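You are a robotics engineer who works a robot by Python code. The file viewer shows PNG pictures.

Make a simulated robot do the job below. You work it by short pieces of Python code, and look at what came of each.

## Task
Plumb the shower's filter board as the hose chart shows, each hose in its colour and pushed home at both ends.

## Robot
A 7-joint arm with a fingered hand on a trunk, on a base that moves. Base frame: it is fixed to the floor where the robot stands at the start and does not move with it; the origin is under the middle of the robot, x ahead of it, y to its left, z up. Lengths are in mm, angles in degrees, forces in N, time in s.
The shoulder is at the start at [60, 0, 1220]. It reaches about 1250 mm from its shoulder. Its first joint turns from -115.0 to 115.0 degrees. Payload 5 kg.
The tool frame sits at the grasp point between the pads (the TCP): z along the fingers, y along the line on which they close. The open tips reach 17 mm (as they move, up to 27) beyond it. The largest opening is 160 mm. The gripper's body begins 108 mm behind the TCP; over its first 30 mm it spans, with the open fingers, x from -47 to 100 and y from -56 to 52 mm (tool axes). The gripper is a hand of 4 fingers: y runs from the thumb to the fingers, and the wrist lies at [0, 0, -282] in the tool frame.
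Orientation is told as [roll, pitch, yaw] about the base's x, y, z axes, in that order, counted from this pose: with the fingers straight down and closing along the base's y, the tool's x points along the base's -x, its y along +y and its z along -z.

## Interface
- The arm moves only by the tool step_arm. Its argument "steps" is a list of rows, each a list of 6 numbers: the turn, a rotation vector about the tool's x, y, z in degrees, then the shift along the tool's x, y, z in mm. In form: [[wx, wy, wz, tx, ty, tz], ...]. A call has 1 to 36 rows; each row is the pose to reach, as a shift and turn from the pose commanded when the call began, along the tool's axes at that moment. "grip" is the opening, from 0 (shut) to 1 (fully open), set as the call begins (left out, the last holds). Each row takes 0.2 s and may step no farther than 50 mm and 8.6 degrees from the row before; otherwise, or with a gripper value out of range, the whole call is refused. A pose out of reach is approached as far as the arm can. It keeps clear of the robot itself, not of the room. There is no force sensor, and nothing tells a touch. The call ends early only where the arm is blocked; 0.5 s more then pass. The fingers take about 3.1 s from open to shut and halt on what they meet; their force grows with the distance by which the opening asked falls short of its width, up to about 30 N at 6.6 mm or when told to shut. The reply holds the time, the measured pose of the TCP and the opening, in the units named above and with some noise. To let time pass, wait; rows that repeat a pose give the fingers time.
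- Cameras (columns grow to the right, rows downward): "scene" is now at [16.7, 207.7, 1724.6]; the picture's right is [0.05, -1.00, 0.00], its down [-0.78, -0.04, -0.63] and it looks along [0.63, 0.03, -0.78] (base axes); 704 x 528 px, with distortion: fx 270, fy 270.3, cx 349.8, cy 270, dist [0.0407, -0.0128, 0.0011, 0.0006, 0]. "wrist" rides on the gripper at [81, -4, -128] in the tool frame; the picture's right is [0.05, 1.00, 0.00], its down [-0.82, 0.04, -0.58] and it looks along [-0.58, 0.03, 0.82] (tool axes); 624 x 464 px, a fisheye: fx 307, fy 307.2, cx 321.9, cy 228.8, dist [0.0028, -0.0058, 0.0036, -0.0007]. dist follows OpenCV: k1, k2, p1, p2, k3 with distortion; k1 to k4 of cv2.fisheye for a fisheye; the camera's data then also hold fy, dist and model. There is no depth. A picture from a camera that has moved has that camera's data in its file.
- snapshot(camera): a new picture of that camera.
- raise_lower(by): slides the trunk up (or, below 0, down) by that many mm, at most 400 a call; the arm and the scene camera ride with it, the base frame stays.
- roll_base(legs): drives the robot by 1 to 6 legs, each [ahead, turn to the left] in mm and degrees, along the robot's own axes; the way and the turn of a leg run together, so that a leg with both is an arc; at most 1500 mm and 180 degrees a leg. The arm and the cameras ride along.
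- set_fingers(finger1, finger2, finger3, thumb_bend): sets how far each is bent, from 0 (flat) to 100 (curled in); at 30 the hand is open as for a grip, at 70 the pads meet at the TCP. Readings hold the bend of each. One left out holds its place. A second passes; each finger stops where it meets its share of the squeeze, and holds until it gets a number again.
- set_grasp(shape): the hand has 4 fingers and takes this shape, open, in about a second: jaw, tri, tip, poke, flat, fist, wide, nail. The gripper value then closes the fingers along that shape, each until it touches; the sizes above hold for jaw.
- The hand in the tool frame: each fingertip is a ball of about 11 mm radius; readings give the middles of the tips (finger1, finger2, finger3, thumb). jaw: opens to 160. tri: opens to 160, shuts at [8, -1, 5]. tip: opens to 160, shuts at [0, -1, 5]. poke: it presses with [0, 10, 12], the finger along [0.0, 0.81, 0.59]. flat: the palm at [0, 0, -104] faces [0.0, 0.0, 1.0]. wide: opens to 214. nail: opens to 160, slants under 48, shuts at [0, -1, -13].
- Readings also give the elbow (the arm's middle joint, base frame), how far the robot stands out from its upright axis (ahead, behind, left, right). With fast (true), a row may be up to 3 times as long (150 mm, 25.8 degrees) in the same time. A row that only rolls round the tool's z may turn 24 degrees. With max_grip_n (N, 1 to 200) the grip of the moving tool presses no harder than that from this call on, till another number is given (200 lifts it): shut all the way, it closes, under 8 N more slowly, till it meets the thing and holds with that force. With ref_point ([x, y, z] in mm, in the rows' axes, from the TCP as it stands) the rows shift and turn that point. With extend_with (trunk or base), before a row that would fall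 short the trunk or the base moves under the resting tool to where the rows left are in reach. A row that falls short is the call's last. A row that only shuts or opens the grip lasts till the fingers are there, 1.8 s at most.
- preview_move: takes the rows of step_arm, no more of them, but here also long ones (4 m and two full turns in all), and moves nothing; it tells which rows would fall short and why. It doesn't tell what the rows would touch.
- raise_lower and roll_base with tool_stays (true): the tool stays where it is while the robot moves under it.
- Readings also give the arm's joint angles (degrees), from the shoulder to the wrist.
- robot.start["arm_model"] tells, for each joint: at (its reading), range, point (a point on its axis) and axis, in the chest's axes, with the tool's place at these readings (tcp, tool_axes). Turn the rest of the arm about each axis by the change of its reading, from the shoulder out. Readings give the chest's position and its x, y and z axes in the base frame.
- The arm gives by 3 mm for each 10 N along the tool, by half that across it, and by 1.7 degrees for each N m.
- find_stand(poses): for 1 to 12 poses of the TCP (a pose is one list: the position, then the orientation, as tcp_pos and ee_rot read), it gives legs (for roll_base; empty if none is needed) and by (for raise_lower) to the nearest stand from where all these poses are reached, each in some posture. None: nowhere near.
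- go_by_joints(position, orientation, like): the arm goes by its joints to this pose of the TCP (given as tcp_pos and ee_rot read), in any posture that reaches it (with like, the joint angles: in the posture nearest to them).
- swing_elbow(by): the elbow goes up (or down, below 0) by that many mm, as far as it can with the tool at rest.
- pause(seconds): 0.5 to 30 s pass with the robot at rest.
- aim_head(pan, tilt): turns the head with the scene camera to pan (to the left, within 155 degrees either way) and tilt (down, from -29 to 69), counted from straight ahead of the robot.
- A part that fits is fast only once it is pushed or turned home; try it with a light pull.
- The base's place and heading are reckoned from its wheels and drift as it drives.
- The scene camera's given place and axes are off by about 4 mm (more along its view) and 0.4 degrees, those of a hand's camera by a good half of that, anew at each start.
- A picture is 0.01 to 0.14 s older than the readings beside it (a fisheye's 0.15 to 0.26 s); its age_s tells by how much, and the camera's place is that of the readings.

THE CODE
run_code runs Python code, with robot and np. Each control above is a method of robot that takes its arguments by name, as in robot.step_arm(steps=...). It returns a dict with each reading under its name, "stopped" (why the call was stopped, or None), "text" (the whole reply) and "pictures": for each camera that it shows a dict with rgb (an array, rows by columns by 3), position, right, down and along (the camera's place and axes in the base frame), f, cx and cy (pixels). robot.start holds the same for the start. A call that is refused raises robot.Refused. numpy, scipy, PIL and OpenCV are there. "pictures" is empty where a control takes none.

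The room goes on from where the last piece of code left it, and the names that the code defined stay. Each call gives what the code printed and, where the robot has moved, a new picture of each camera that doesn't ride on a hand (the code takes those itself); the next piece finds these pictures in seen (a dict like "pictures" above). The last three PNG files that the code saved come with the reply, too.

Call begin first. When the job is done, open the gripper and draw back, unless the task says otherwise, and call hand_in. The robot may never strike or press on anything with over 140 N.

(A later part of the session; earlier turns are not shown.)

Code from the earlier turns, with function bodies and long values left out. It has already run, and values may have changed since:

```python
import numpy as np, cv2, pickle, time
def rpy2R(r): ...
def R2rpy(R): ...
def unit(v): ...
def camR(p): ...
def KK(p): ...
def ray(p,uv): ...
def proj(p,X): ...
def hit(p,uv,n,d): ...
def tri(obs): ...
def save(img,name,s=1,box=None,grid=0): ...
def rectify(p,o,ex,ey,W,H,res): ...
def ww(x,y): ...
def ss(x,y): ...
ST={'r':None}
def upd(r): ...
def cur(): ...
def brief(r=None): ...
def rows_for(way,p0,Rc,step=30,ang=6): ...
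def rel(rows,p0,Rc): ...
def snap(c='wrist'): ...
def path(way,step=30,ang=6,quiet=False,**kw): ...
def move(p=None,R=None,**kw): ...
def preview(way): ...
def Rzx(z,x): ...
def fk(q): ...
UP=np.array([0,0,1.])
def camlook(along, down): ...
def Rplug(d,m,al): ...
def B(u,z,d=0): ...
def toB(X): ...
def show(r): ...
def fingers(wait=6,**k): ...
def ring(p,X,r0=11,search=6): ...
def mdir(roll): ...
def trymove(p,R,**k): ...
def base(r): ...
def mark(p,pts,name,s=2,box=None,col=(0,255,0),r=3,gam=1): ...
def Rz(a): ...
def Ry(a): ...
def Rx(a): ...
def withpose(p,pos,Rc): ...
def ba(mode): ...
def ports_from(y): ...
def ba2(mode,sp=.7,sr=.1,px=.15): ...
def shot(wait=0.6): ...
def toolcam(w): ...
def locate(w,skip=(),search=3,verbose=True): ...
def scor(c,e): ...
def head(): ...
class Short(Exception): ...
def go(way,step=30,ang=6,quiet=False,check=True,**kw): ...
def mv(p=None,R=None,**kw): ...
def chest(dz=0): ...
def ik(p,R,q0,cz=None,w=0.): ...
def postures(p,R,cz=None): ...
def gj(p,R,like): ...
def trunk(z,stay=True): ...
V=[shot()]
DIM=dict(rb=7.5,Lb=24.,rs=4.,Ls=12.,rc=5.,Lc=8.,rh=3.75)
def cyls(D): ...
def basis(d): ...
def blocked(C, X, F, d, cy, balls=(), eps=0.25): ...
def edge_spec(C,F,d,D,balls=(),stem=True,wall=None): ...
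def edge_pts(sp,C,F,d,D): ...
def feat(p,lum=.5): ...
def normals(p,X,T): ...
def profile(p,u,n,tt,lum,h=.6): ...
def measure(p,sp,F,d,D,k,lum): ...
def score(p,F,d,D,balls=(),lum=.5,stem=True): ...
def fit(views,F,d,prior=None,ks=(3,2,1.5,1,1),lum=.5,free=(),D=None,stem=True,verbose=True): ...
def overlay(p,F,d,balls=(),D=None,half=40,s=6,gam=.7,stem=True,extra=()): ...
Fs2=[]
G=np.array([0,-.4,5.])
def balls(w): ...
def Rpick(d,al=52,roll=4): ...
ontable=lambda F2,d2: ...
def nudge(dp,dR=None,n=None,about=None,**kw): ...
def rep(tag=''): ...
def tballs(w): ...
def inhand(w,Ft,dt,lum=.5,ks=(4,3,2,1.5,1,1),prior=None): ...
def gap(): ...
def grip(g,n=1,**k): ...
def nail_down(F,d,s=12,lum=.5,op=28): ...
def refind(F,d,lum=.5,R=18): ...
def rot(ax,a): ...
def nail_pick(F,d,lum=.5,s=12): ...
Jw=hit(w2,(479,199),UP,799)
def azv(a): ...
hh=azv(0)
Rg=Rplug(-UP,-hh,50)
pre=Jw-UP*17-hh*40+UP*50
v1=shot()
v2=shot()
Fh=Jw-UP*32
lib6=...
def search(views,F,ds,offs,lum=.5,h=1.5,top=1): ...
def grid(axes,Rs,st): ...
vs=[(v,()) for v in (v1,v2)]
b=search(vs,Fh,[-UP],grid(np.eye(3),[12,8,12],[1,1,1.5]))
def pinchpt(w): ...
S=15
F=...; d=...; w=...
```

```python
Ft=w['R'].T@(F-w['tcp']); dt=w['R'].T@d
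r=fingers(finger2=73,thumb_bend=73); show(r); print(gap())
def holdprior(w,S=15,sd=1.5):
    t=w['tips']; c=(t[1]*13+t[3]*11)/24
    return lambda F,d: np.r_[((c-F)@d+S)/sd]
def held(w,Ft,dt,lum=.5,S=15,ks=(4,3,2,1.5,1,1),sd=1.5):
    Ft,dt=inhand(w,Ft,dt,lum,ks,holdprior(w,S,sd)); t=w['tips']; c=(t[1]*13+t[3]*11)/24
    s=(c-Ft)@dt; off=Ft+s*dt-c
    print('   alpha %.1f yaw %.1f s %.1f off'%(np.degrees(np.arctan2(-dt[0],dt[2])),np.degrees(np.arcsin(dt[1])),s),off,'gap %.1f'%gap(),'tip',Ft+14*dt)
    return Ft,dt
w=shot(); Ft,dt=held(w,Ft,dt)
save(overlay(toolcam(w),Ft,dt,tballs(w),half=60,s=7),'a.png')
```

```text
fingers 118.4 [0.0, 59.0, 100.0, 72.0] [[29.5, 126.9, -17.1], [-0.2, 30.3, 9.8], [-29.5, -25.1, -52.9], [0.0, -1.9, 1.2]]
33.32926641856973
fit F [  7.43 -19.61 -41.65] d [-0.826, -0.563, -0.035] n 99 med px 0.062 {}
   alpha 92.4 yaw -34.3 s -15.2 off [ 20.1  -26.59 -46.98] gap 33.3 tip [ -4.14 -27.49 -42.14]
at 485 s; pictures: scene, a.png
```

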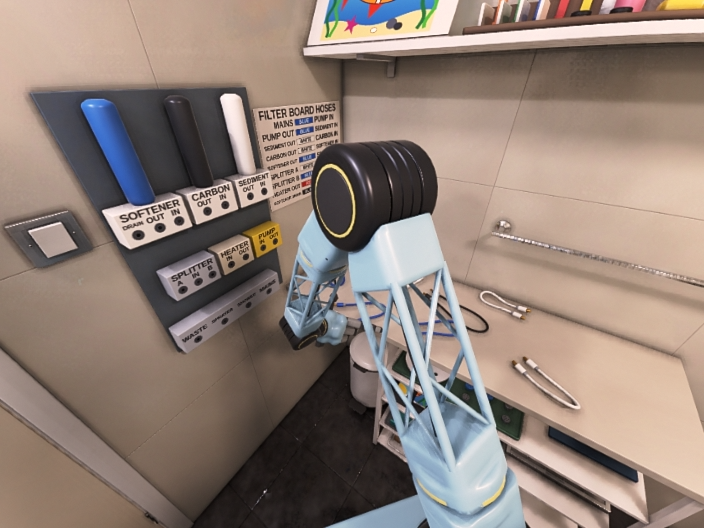

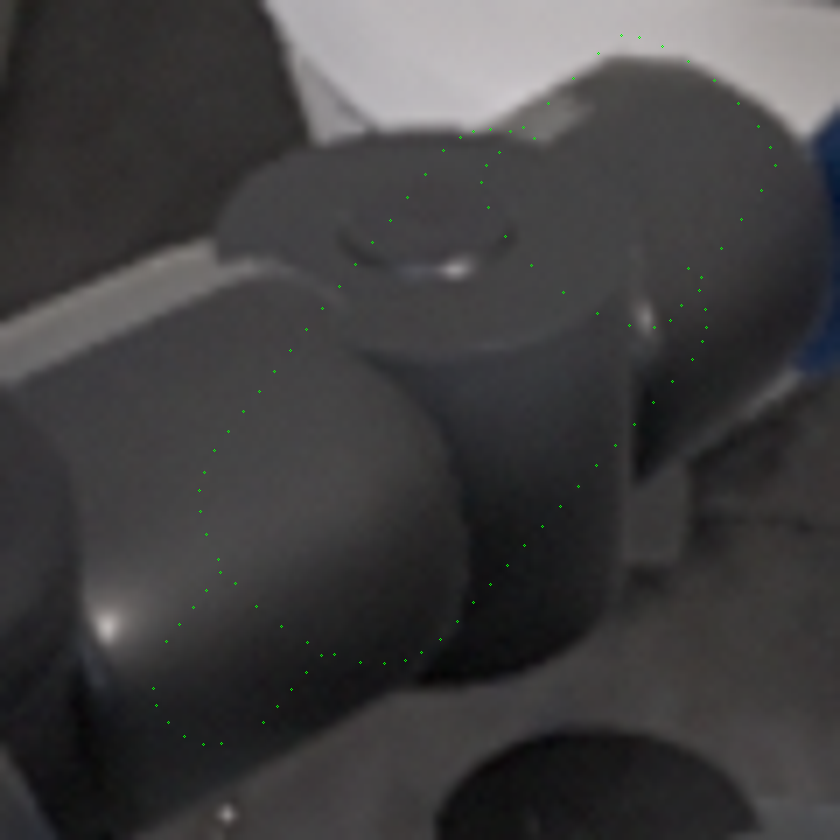

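```python
save((255*(w['rgb']/255.)**.65).astype(np.uint8),'a.png',4,(220,100,520,320),20); print(ST['r']['text'])
```

```text
clock: 485.4
tcp_pos: [515.4, 298.2, 791.6]
ee_rot: [0.1, 50.0, -180.0]
opening: 118.4
shape: fingers
bend: [0.0, 59.0, 100.0, 72.0]
fingertips: [[29.5, 126.9, -17.1], [-0.2, 30.3, 9.8], [-29.5, -25.1, -52.9], [0.0, -1.9, 1.2]]
joint angles: [-14.2, 28.7, 8.2, 127.9, -93.2, 48.4, -121.8]
elbow: [234.8, 82.6, 1379.3]
trunk travel left (down, up): [-315.0, 675.0]
robot x, y, heading: [59.1, -203.4, 45.3]
stands out: [711.0, 310.0, 350.0, 350.0]
chest position: [58.2, -201.9, 960.0]
chest axes: [[0.7048, 0.7094, -0.0001], [-0.7094, 0.7048, -0.0002], [-0.0001, 0.0002, 1.0]]
head pan, tilt: [-15.0, 35.0]
at 485 s; pictures: a.png
```

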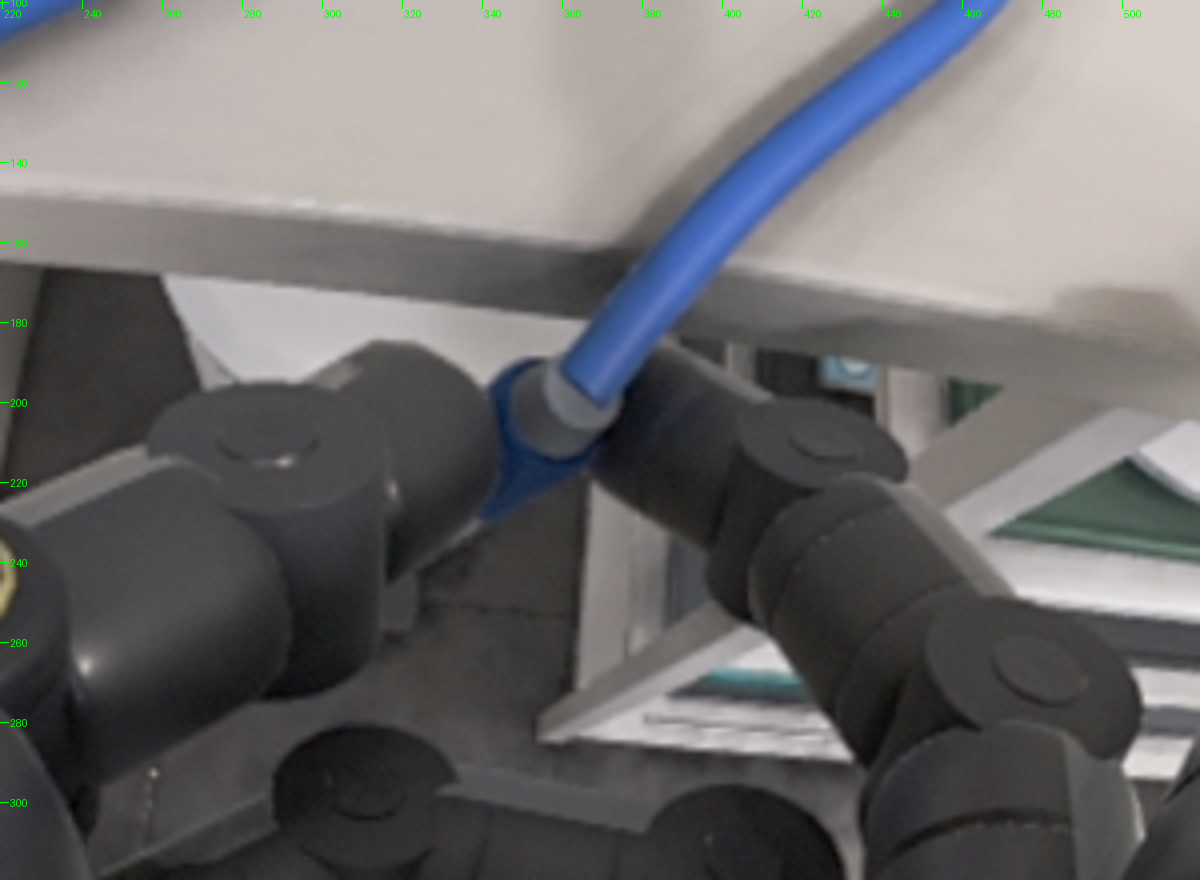

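```python
r=fingers(finger2=60,thumb_bend=60); show(r)
w=shot(2)
b=search([(w,balls(w))],F,[-UP],grid(np.eye(3)[:2],[20,20],[1,1])); print(b)
F,d,_=fit([(w,balls(w))],b[1],-UP,prior=lambda F2,d2:np.r_[d2[:2]*30,(F2[2]-774)/1.5],ks=(3,2,1,1)); print(toB(F))
save(overlay(w,F,d,balls(w),half=80,s=6),'a.png')
```

```text
fingers 148.7 [0.0, 60.0, 100.0, 60.0] [[29.5, 126.9, -17.1], [0.0, 31.8, 5.8], [-29.5, -25.1, -52.9], [-0.1, -33.3, 3.6]]
(np.float64(5.287530422210693), array([520.54, 287.11, 773.71]), array([-0., -0., -1.]))
fit F [521.84 287.24 771.95] d [0.105, 0.012, -0.994] n 89 med px 0.175 {}
[497.3  771.95 272.41]
at 490 s; pictures: scene, a.png
```

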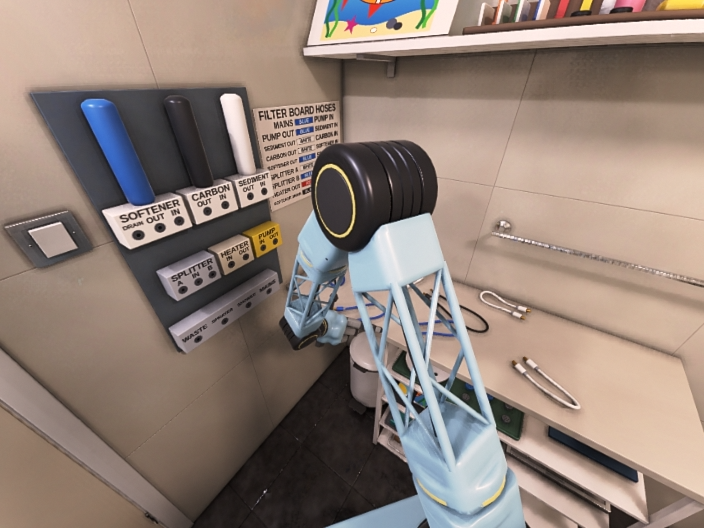

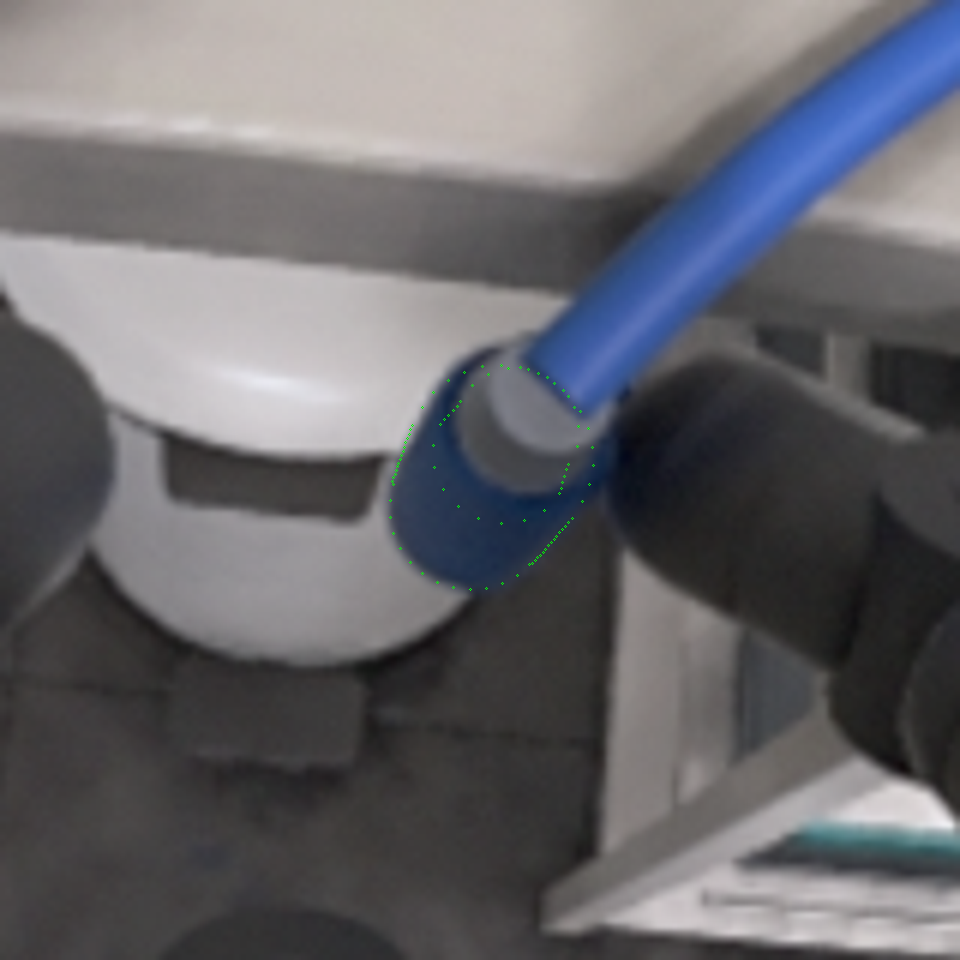

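```python
nudge([0,-14,-1.5],n=4)
def locB(w,F,z0,R=10,lum=.5):
    b=search([(w,balls(w))],np.r_[F[:2],z0],[-UP],grid(np.eye(3)[:2],[R,R],[1,1]),lum=lum)
    return fit([(w,balls(w))],b[1],-UP,prior=lambda F2,d2:np.r_[d2[:2]*150,(F2[2]-z0)/1.2],ks=(3,2,1,1),lum=lum)[:2]
w=shot(2); F,d=locB(w,F,774)
e=F-S*d-pinchpt(w); print('err',e); nudge(e)
r=fingers(finger2=64,thumb_bend=64); show(r)
w=shot(1); F,d=locB(w,F,774); e=F-S*d-pinchpt(w); print('err',e)
save(overlay(w,F,d,balls(w),half=60,s=7),'a.png')
```

```text
fit F [521.23 284.64 774.04] d [-0.005, 0.01, -1.0] n 83 med px 0.114 {}
err [ 0.59 -0.67  0.75]
fingers 141.1 [0.0, 64.0, 100.0, 64.0] [[29.5, 126.9, -17.1], [0.3, 23.0, 6.4], [-29.5, -25.1, -52.9], [0.3, -25.2, 4.0]]
fit F [520.75 284.13 774.57] d [-0.007, 0.001, -1.0] n 85 med px 0.121 {}
err [-0.24  0.19  0.39]
at 496 s; pictures: scene, a.png
```

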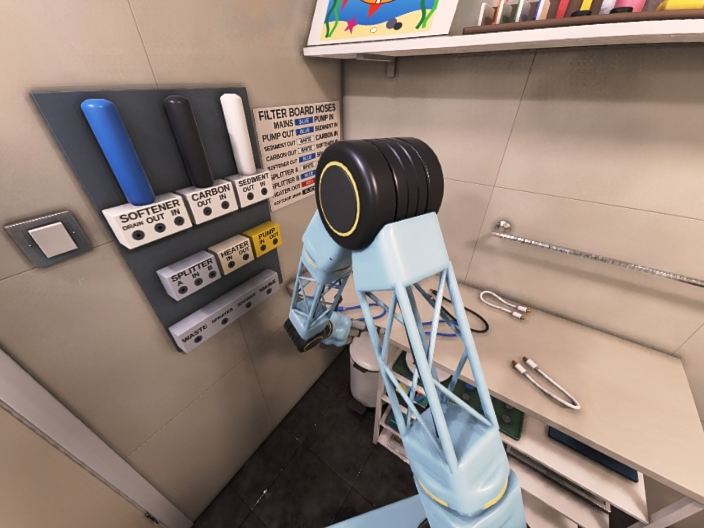

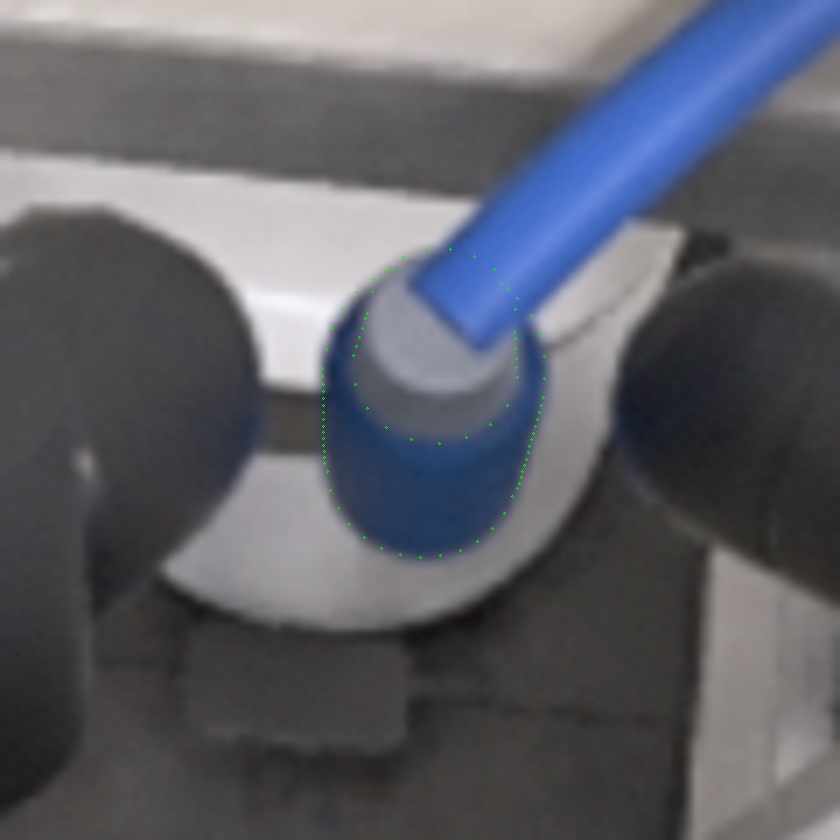

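```python
Ft=w['R'].T@(F-w['tcp']); dt=w['R'].T@d; ims=[]
for b_ in (66,68,70):
    r=fingers(finger2=b_,thumb_bend=b_); show(r)
    w=shot(); t=w['tips']; Ft[1]=(t[1][1]+t[3][1])/2+.8
    Ft,dt=held(w,Ft,dt,ks=(2,1.5,1,1)); ims.append(overlay(toolcam(w),Ft,dt,tballs(w),half=45,s=5))
    if abs(Ft[1])>4: break
save(np.hstack(ims),'a.png')
```

```text
fingers 137.2 [0.0, 66.0, 100.0, 66.0] [[29.5, 126.9, -17.1], [0.6, 18.6, 5.8], [-29.5, -25.1, -52.9], [0.1, -20.6, 4.3]]
fit F [-11.65  -0.31  14.3 ] d [-0.776, 0.004, 0.631] n 71 med px 0.11 {}
   alpha 50.9 yaw 0.2 s -15.1 off [-0.29 -1.   -0.35] gap 39.2 tip [-22.52  -0.25  23.13]
fingers 132.4 [0.0, 66.0, 100.0, 68.0] [[29.5, 126.9, -17.1], [-0.6, 18.1, 7.9], [-29.5, -25.1, -52.9], [0.3, -16.4, 3.5]]
fit F [-10.68   0.36  14.25] d [-0.749, -0.087, 0.657] n 66 med px 0.16 {}
   alpha 48.7 yaw -5.0 s -13.5 off [-0.37 -0.75 -0.52] gap 34.8 tip [-21.16  -0.86  23.46]
fingers 124.8 [0.0, 62.0, 100.0, 70.0] [[29.5, 126.9, -17.1], [0.4, 24.0, 10.9], [-29.5, -25.1, -52.9], [0.3, -7.9, 2.6]]
fit F [-10.37   5.    15.11] d [-0.738, -0.239, 0.631] n 62 med px 0.109 {}
   alpha 49.5 yaw -13.8 s -14.0 off [-0.37 -1.03 -0.83] gap 33.0 tip [-20.71   1.65  23.94]
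at 503 s; pictures: scene, a.png
```

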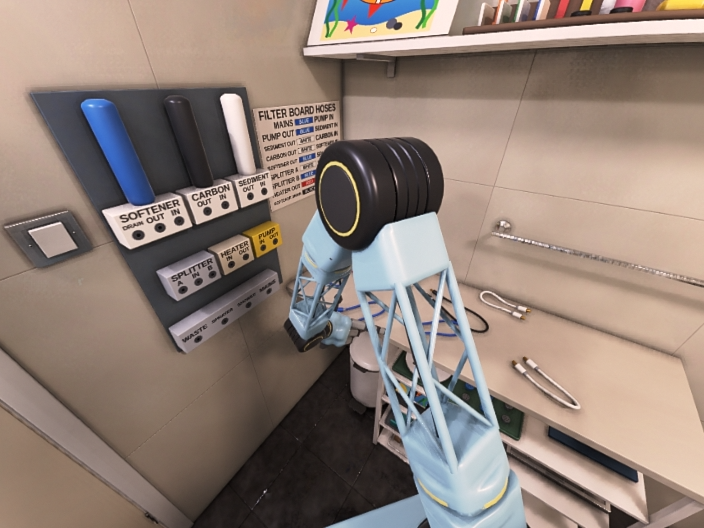

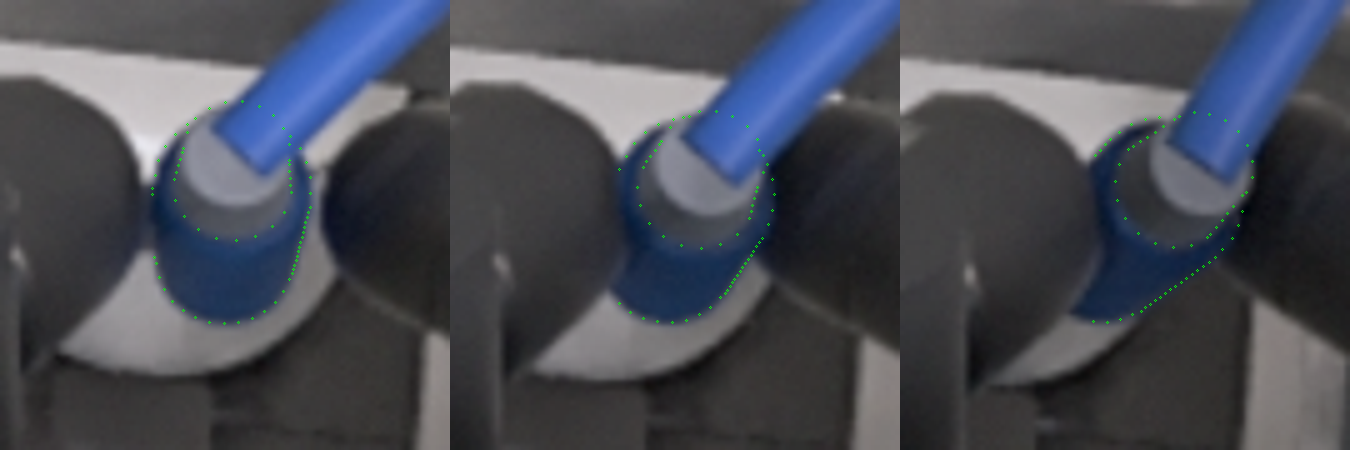

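```python
r=fingers(finger2=63,thumb_bend=63); w=shot(2); F,d=locB(w,F,774); e=F-S*d-pinchpt(w); print('err',e)
if np.linalg.norm(e)>.8: nudge(e); w=shot(1.5); F,d=locB(w,F,774); e=F-S*d-pinchpt(w); print('err',e)
Ft=w['R'].T@(F-w['tcp']); dt=w['R'].T@d; ims=[]
for f_,b_ in ((65,66),(69,None),(76,None)):
    r=fingers(finger2=f_,**({'thumb_bend':b_} if b_ else {})); show(r)
    w=shot(); t=w['tips']; Ft[1]=(t[1][1]+t[3][1])/2+.8
    Ft,dt=held(w,Ft,dt,ks=(2,1.5,1,1)); ims.append(overlay(toolcam(w),Ft,dt,tballs(w),half=45,s=5))
save(np.hstack(ims),'a.png')
```

```text
fit F [521.95 278.76 772.38] d [0.012, 0.002, -1.0] n 85 med px 0.396 {}
err [ 0.67 -5.15 -1.74]
fit F [521.7  273.96 775.72] d [0.001, -0.022, -1.0] n 83 med px 0.184 {}
err [-0.23 -4.45  3.9 ]
fingers 136.9 [0.0, 65.0, 100.0, 66.0] [[29.5, 126.9, -17.1], [0.1, 20.9, 6.0], [-29.5, -25.1, -52.9], [-0.3, -19.4, 3.7]]
fit F [-10.01   1.15  14.28] d [-0.702, 0.047, 0.71] n 77 med px 0.289 {}
   alpha 44.7 yaw 2.7 s -13.5 off [-0.42 -1.92 -0.29] gap 40.4 tip [-19.84   1.8   24.23]
fingers 139.1 [0.0, 69.0, 100.0, 66.0] [[29.5, 126.9, -17.1], [-0.2, 11.8, 7.5], [-29.5, -25.1, -52.9], [0.2, -23.2, 6.3]]
fit F [-11.09  -5.56  17.42] d [-0.708, 0.03, 0.706] n 55 med px 0.183 {}
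   alpha 45.1 yaw 1.7 s -15.2 off [-0.33 -1.78 -0.25] gap 35.0 tip [-21.    -5.14  27.31]
fingers 135.4 [0.0, 68.0, 100.0, 66.0] [[29.5, 126.9, -17.1], [-0.1, 14.3, 6.5], [-29.5, -25.1, -52.9], [0.4, -20.2, 3.5]]
fit F [-10.7   -3.32  14.97] d [-0.719, -0.004, 0.695] n 59 med px 0.249 {}
   alpha 46.0 yaw -0.2 s -14.6 off [-0.3  -1.75 -0.32] gap 34.6 tip [-20.77  -3.38  24.7 ]
at 517 s; pictures: scene, a.png
```

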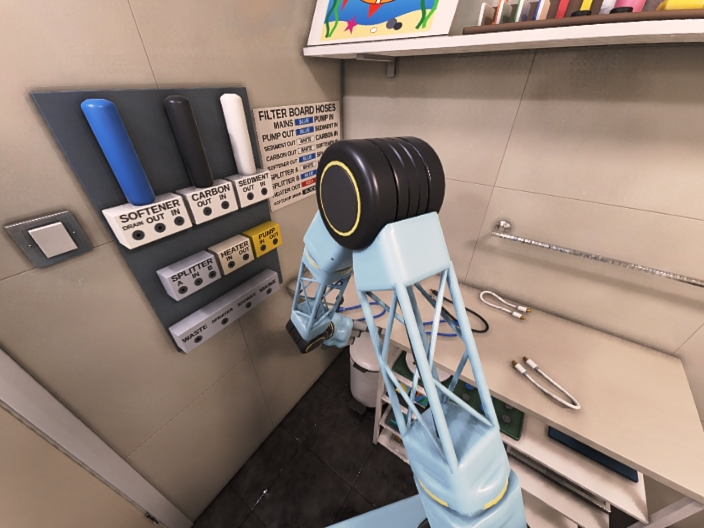

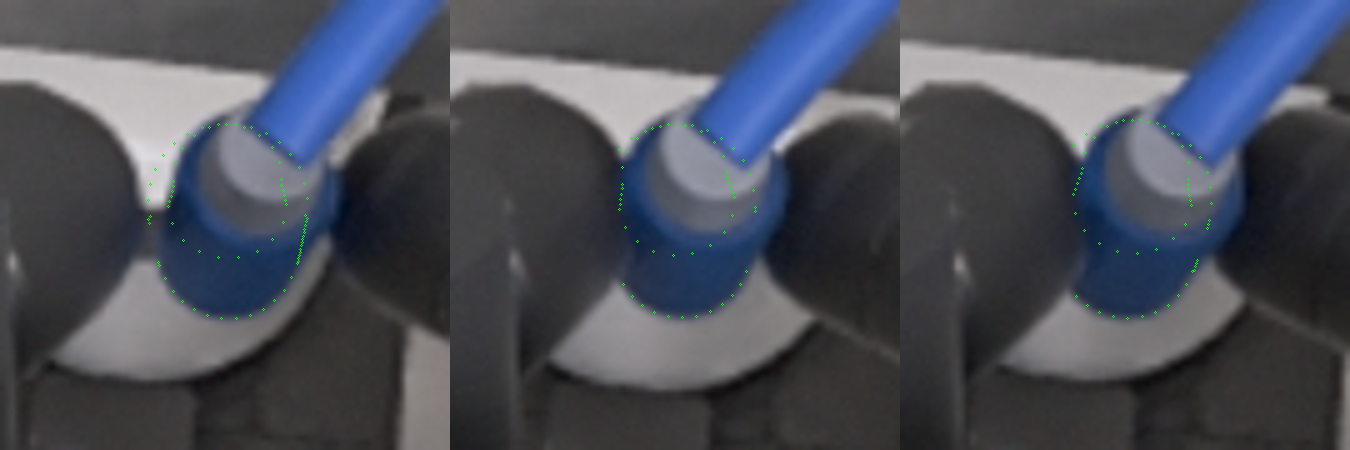

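```python
r=fingers(finger2=56,thumb_bend=58); 
nudge(-hh*60+np.array([0,-4,0]),n=4)
r=upd(robot.set_grasp(shape='tip')); r=grip(30/160,3,max_grip_n=200); r=upd(robot.pause(seconds=1.5)); show(r)
v1=shot(); 
b=search([(v1,balls(v1))],np.r_[F[:2],774],[-UP],grid(np.eye(3)[:2],[20,20],[1,1])); F=b[1]; print(b)
w=shot(); nudge(F-S*(-UP)-pinchpt(w)-hh*20,n=4); v2=shot()
F,d,_=fit([(v,balls(v)) for v in (v1,v2)],F,-UP,prior=lambda F2,d2:d2[:2]*150,ks=(3,2,1,1)); z0=F[2]
nudge(F-S*d-pinchpt(v2),n=3); w=shot(1); F,d=locB(w,F,z0); e=F-S*d-pinchpt(w); print('err',e, toB(F))
save(overlay(w,F,d,balls(w),half=60,s=7),'a.png')
```

```text
tip 29.4 [1.0, 63.0, 1.0, 63.0] [[29.9, 124.9, -14.8], [0.2, 24.5, 7.4], [-30.0, 125.4, -14.7], [0.2, -28.1, 4.2]]
(np.float64(7.2683820724487305), array([521.7 , 279.96, 774.  ]), array([-0., -0., -1.]))
fit F [523.06 280.72 771.91] d [-0.012, 0.006, -1.0] n 180 med px 0.185 {}
fit F [521.92 281.18 773.83] d [-0.005, 0.006, -1.0] n 85 med px 0.125 {}
err [-0.13  0.31  0.86] [497.86 773.83 278.44]
at 532 s; pictures: scene, a.png
```

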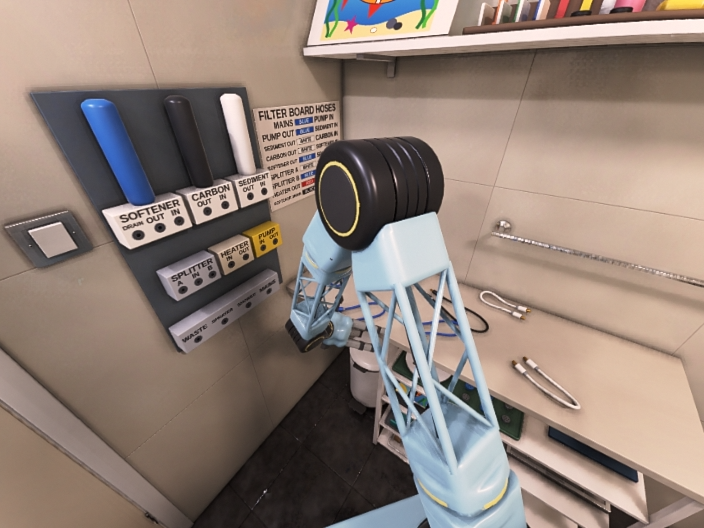

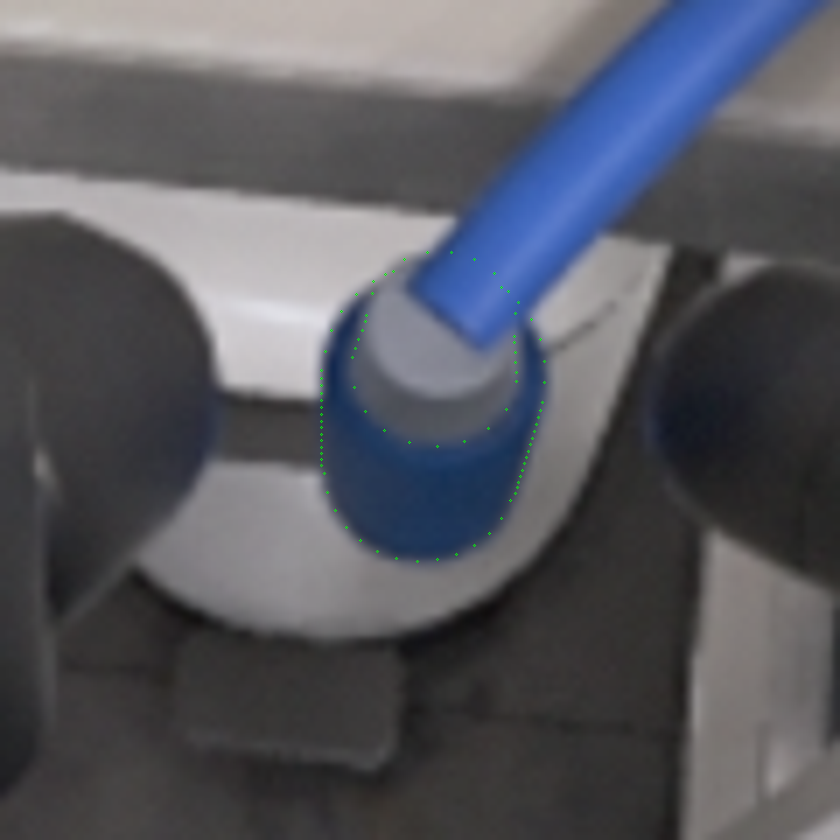

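```python
Ft=w['R'].T@(F-w['tcp']); dt=w['R'].T@d; ims=[]
def tilts(d,angs=(-10,-5,0,5,10)):
    e1,e2=basis(d); return [unit(d+np.radians(a)*e1+np.radians(b)*e2) for a in angs for b in angs]
def held2(w,dt,lum=.5,S=15,angs=(-12,-6,0,6,12)):
    """search round the pinch point, then fit"""
    t=w['tips']; c=(t[1]*13+t[3]*11)/24+np.array([0,-.8,0]); tc=toolcam(w); vs=[(tc,tballs(w))]; res=[]
    for d_ in tilts(dt,angs):
        e1,e2=basis(d_); res.append(search(vs,c+S*d_,[d_],grid([e1,e2,d_],[2,2,2],[.67,.67,2]),lum=lum,h=1.2))
    res.sort(key=lambda a:-a[0]); out=[]
    for b in res[:3]:
        F_,d_,_=fit(vs,b[1],b[2],prior=holdprior(w,S,2),ks=(2,1.5,1,1),lum=lum,verbose=False); out.append((score(tc,F_,d_,DIM,tballs(w),lum),F_,d_))
    b=max(out,key=lambda a:a[0])
    return held(w,b[1],b[2],lum,S,ks=(1,1),sd=2)
for n_ in (5,15,30):
    r=grip(0,max_grip_n=n_); w=shot(1.2); show(ST['r'])
    Ft,dt=held2(w,dt); ims.append(overlay(toolcam(w),Ft,dt,tballs(w),half=45,s=5))
    if abs(Ft[1])>5: break
save(np.hstack(ims),'a.png'); save(w['rgb'],'b.png',1.5)
```

```text
tip 9.2 [12.0, 67.0, 22.0, 67.0] [[30.0, 111.2, -3.4], [-0.9, 14.9, 7.1], [-29.9, 100.4, 2.2], [1.1, -19.2, 4.4]]
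fit F [-9.64 -1.38 12.29] d [-0.76, -0.042, 0.648] n 58 med px 0.144 {}
   alpha 49.6 yaw -2.4 s -11.5 off [-0.88 -0.17 -1.04] gap 34.3 tip [-20.28  -1.97  21.37]
tip 9.4 [22.0, 68.0, 27.0, 67.0] [[30.2, 100.4, 2.8], [-0.6, 13.8, 6.1], [-29.7, 94.4, 4.2], [-0.1, -17.8, 4.8]]
fit F [-9.47 -1.43 11.61] d [-0.76, -0.04, 0.648] n 54 med px 0.131 {}
   alpha 49.5 yaw -2.3 s -10.9 off [-0.8  -0.32 -0.96] gap 31.6 tip [-20.11  -1.99  20.69]
tip 9.7 [27.0, 68.0, 26.0, 67.0] [[30.2, 95.7, 3.3], [-0.4, 14.4, 6.4], [-28.9, 96.4, 3.5], [-0.5, -17.6, 2.4]]
fit F [-10.2   -1.15  11.98] d [-0.764, -0.067, 0.642] n 54 med px 0.127 {}
   alpha 50.0 yaw -3.8 s -12.3 off [-0.38 -0.07 -0.46] gap 32.2 tip [-20.9   -2.09  20.96]
at 538 s; pictures: scene, a.png, b.png
```

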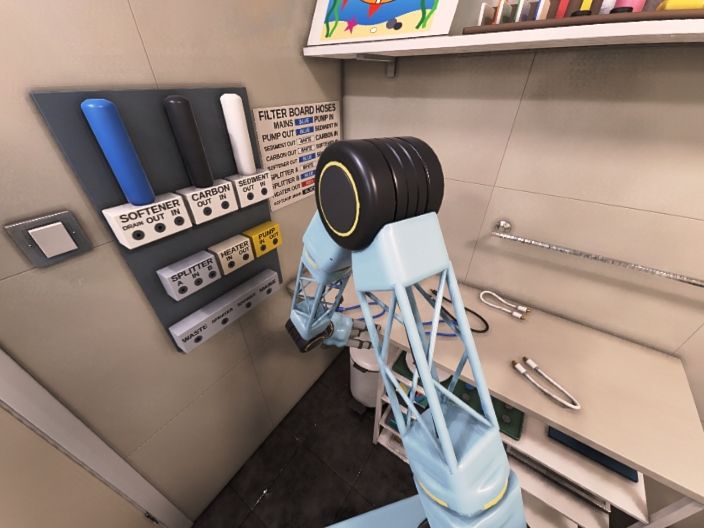

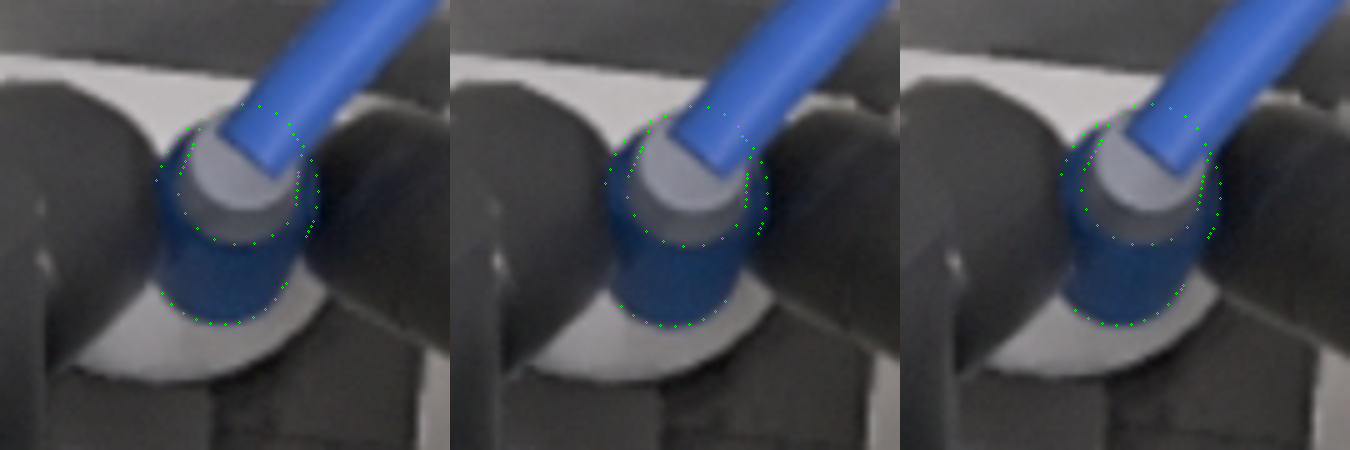

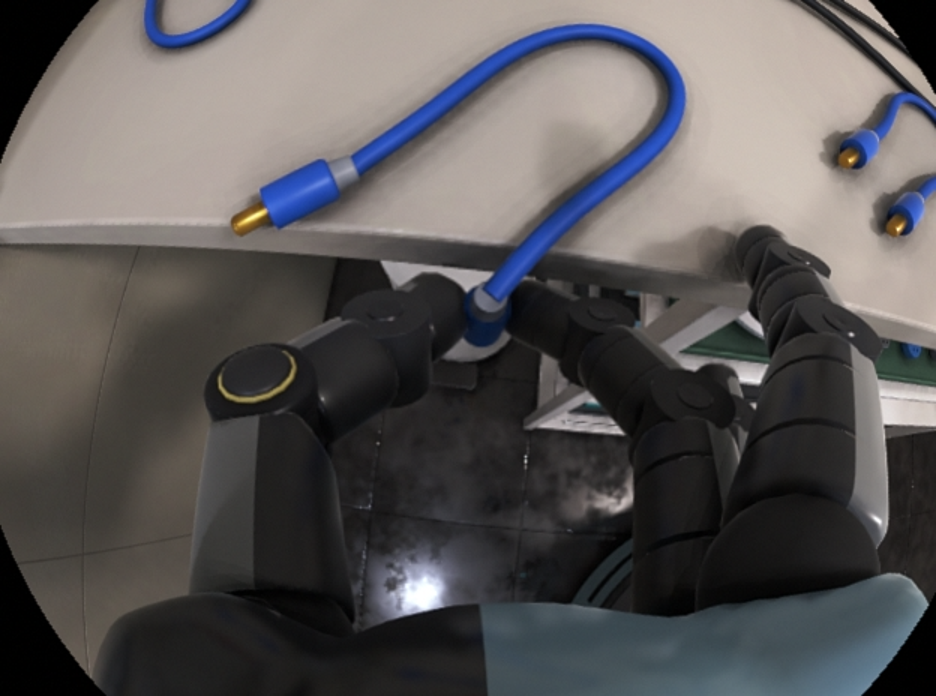

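```python
r=upd(robot.set_fingers(finger3=100)); show(r); ims=[]
for i in range(6):
    w=shot(1.0); show(ST['r'])
    if i in (1,3,5):
        Ft,dt=held2(w,dt); ims.append(overlay(toolcam(w),Ft,dt,tballs(w),half=45,s=5))
save(np.hstack(ims),'a.png'); save(w['rgb'],'b.png',1.5)
```

```text
fingers 101.2 [26.0, 68.0, 51.0, 67.0] [[30.3, 94.6, 4.4], [-0.4, 14.4, 6.4], [-29.4, 46.2, 14.5], [-0.5, -17.6, 2.4]]
fingers 101.2 [26.0, 68.0, 58.0, 67.0] [[30.3, 94.6, 4.4], [-0.4, 14.4, 6.4], [-30.7, 30.2, 13.3], [-0.5, -17.6, 2.4]]
fingers 101.2 [26.0, 68.0, 58.0, 67.0] [[30.3, 94.6, 4.4], [-0.4, 14.4, 6.4], [-30.7, 30.2, 13.3], [-0.5, -17.6, 2.4]]
fit F [-10.23  -1.15  12.05] d [-0.764, -0.067, 0.642] n 54 med px 0.12 {}
   alpha 49.9 yaw -3.8 s -12.3 off [-0.36 -0.06 -0.44] gap 32.2 tip [-20.93  -2.08  21.04]
fingers 101.2 [26.0, 68.0, 58.0, 67.0] [[30.3, 94.6, 4.4], [-0.4, 14.4, 6.4], [-30.7, 30.2, 13.3], [-0.5, -17.6, 2.4]]
fingers 101.2 [26.0, 68.0, 58.0, 67.0] [[30.3, 94.6, 4.4], [-0.4, 14.4, 6.4], [-30.7, 30.2, 13.3], [-0.5, -17.6, 2.4]]
fit F [-10.37  -1.16  12.24] d [-0.765, -0.066, 0.641] n 54 med px 0.102 {}
   alpha 50.0 yaw -3.8 s -12.6 off [-0.32 -0.06 -0.38] gap 32.2 tip [-21.08  -2.09  21.21]
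fingers 101.2 [26.0, 68.0, 58.0, 67.0] [[30.3, 94.6, 4.4], [-0.4, 14.4, 6.4], [-30.7, 30.2, 13.3], [-0.5, -17.6, 2.4]]
fingers 101.2 [26.0, 68.0, 58.0, 67.0] [[30.3, 94.6, 4.4], [-0.4, 14.4, 6.4], [-30.7, 30.2, 13.3], [-0.5, -17.6, 2.4]]
fit F [-10.4   -1.14  12.29] d [-0.764, -0.065, 0.642] n 54 med px 0.114 {}
   alpha 49.9 yaw -3.7 s -12.6 off [-0.32 -0.05 -0.38] gap 32.2 tip [-21.09  -2.05  21.28]
at 546 s; pictures: scene, a.png, b.png
```

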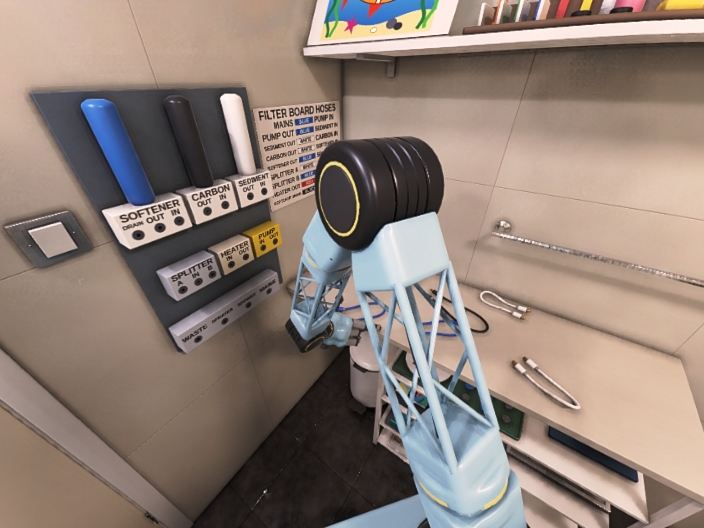

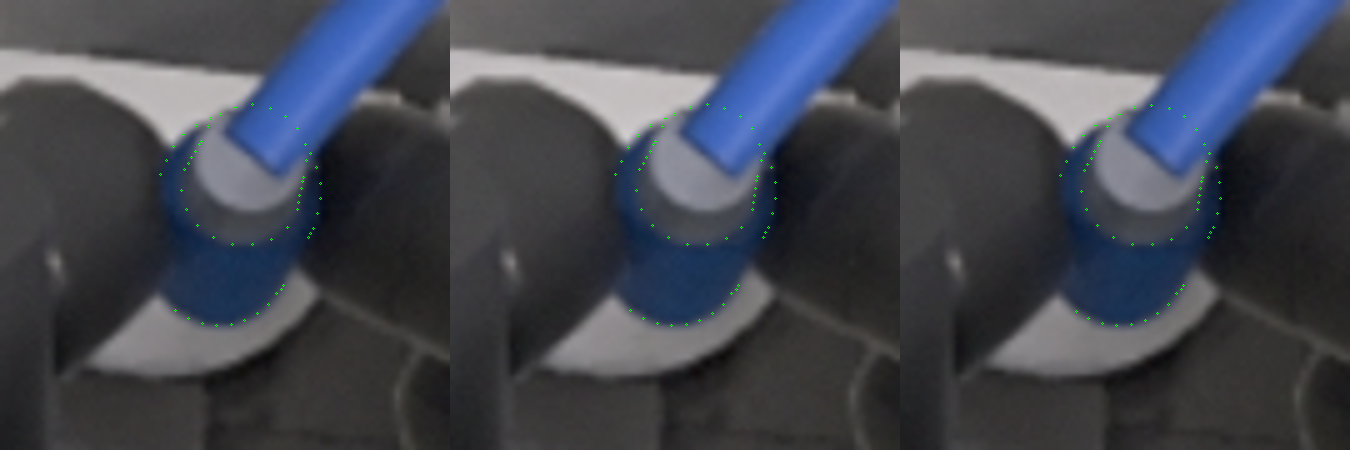

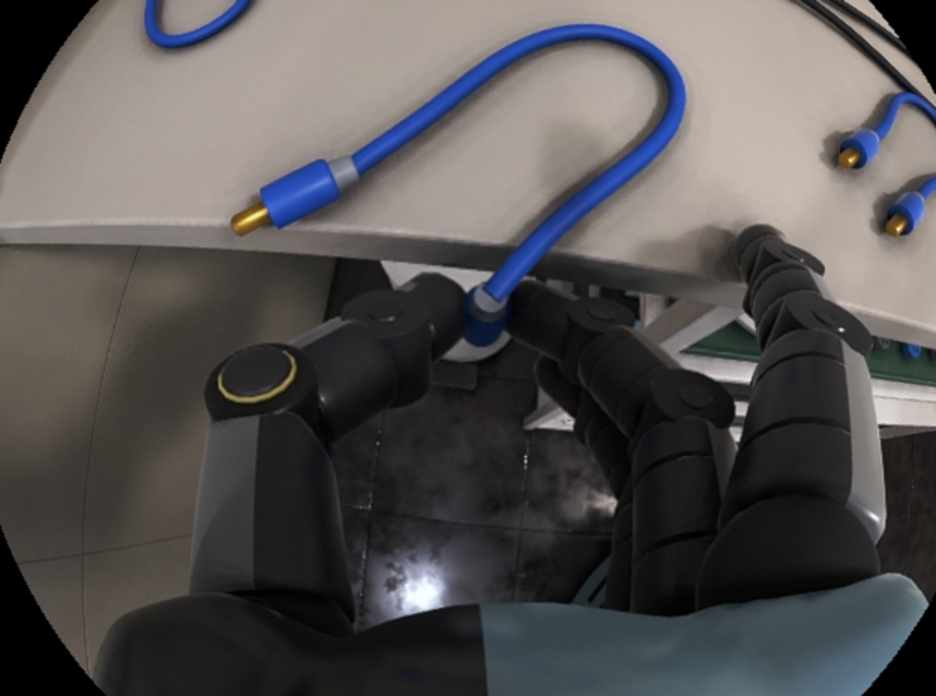

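```python
r=upd(robot.set_fingers(finger3=100,finger1=0)); show(r); print(r['text'][-400:]); ims=[]
for i in range(4):
    w=shot(1.0); show(ST['r'])
    if i in (1,3):
        Ft,dt=held2(w,dt); ims.append(overlay(toolcam(w),Ft,dt,tballs(w),half=45,s=5))
save(np.hstack(ims),'a.png'); save(w['rgb'],'b.png',1.5)
```

```text
fingers 131.8 [1.0, 68.0, 79.0, 67.0] [[30.1, 125.1, -14.4], [-0.4, 14.4, 6.4], [-30.3, -12.0, -5.8], [-0.5, -17.6, 2.4]]
5.8], [-0.5, -17.6, 2.4]]
joint angles: [-14.0, 27.9, 7.2, 130.0, -95.2, 47.5, -120.0]
elbow: [235.2, 76.0, 1383.3]
trunk travel left (down, up): [-315.0, 675.0]
robot x, y, heading: [59.1, -203.4, 45.3]
stands out: [706.0, 310.0, 350.0, 350.0]
chest position: [58.3, -201.9, 960.0]
chest axes: [[0.7048, 0.7094, -0.0001], [-0.7094, 0.7048, -0.0001], [0.0, 0.0002, 1.0]]
head pan, tilt: [-15.0, 35.0]
fingers 132.9 [0.0, 68.0, 81.0, 67.0] [[30.8, 126.1, -17.0], [-0.4, 14.4, 6.4], [-30.7, -16.7, -8.9], [-0.5, -17.6, 2.4]]
fingers 132.9 [0.0, 68.0, 81.0, 67.0] [[30.8, 126.1, -17.0], [-0.4, 14.4, 6.4], [-30.7, -16.7, -8.9], [-0.5, -17.6, 2.4]]
fit F [-10.25  -1.13  12.08] d [-0.766, -0.067, 0.639] n 54 med px 0.143 {}
   alpha 50.2 yaw -3.8 s -12.4 off [-0.32 -0.04 -0.39] gap 32.2 tip [-20.98  -2.07  21.02]
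fingers 132.9 [0.0, 68.0, 81.0, 67.0] [[30.8, 126.1, -17.0], [-0.4, 14.4, 6.4], [-30.7, -16.7, -8.9], [-0.5, -17.6, 2.4]]
fingers 132.9 [0.0, 68.0, 81.0, 67.0] [[30.8, 126.1, -17.0], [-0.4, 14.4, 6.4], [-30.7, -16.7, -8.9], [-0.5, -17.6, 2.4]]
fit F [-10.34  -1.14  12.21] d [-0.767, -0.068, 0.639] n 54 med px 0.149 {}
   alpha 50.2 yaw -3.9 s -12.5 off [-0.29 -0.03 -0.35] gap 32.2 tip [-21.07  -2.09  21.15]
at 551 s; pictures: scene, a.png, b.png
```

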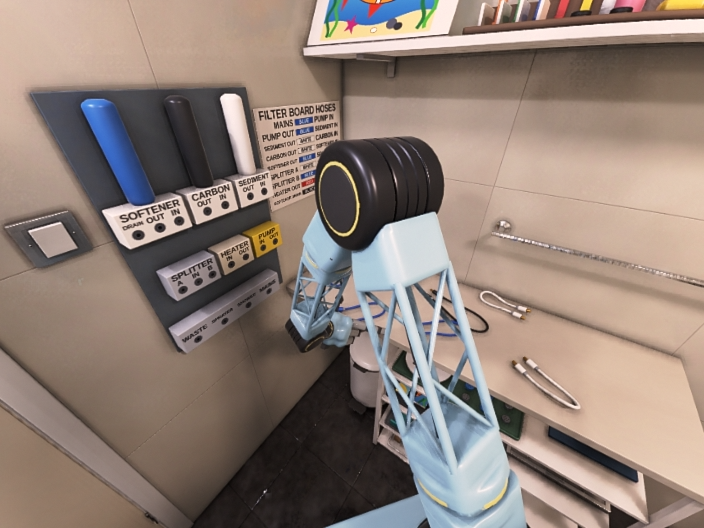

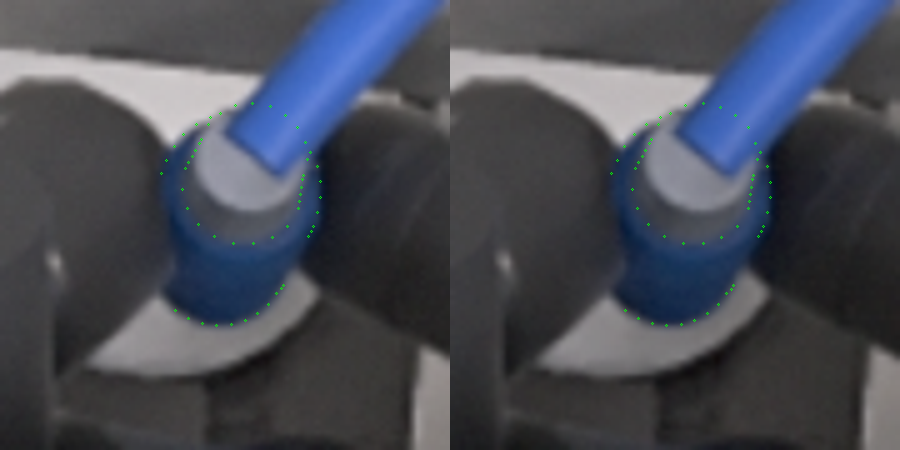

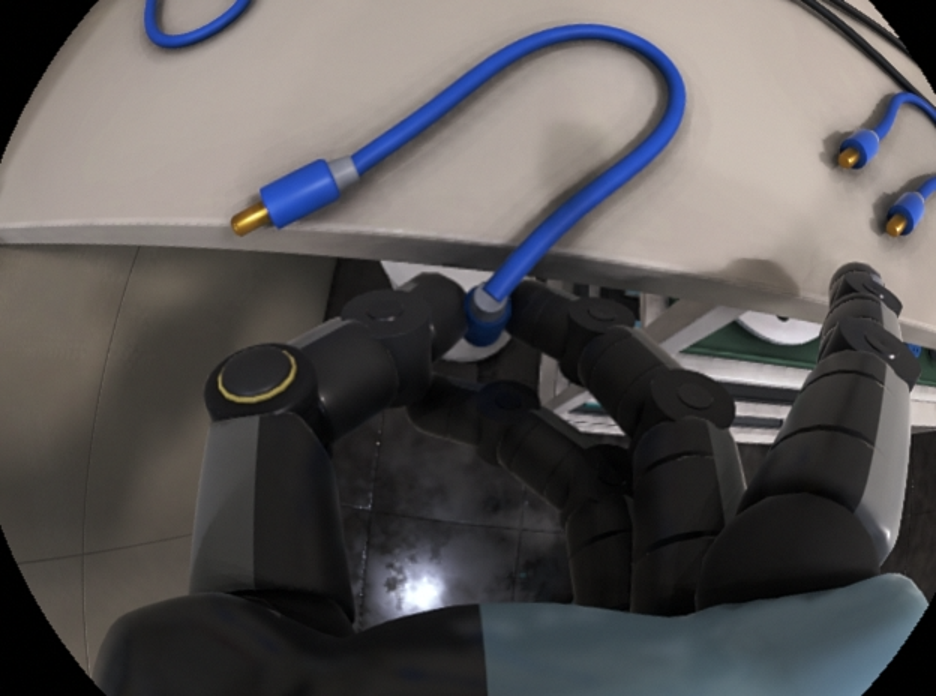

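```python
def tuck():
    for i in range(8):
        b=ST['r']['bend']
        if b[2]>=98 and b[0]<=2: break
        upd(robot.set_fingers(finger3=100,finger1=0))
    show(ST['r'])
tuck()
p0,R0_=cur()
mv(p0+UP*70+hh*5,step=12,quiet=True)
p1=cur()[0]
go([(p1,R0_@Rz(90)),(p1+UP*10,R0_@Rz(179.9))],ang=5)
w=shot(); Ft,dt=held2(w,dt); a1=overlay(toolcam(w),Ft,dt,tballs(w),half=45,s=5); save(w['rgb'],'b.png',1.5); save(a1,'a.png')
```

```text
fingers 132.9 [0.0, 68.0, 100.0, 67.0] [[30.8, 126.1, -17.0], [-0.4, 14.4, 6.4], [-29.5, -24.9, -53.3], [-0.5, -17.6, 2.4]]
t 564.6 pos [523.9 281.  871.1] rot [ -0.4 -50.3   0.4] open 132.9 q [-14.7  19.4   5.5 128.4 -85.5  46.1  46.2] elbow [ 199.5   20.8 1416.8] chestz 959.9 stop None
fit F [-11.45  -1.11  13.65] d [-0.766, -0.065, 0.639] n 51 med px 0.133 {}
   alpha 50.2 yaw -3.7 s -14.3 off [-0.06  0.07 -0.06] gap 32.2 tip [-22.18  -2.02  22.6 ]
at 565 s; pictures: scene, b.png, a.png
```

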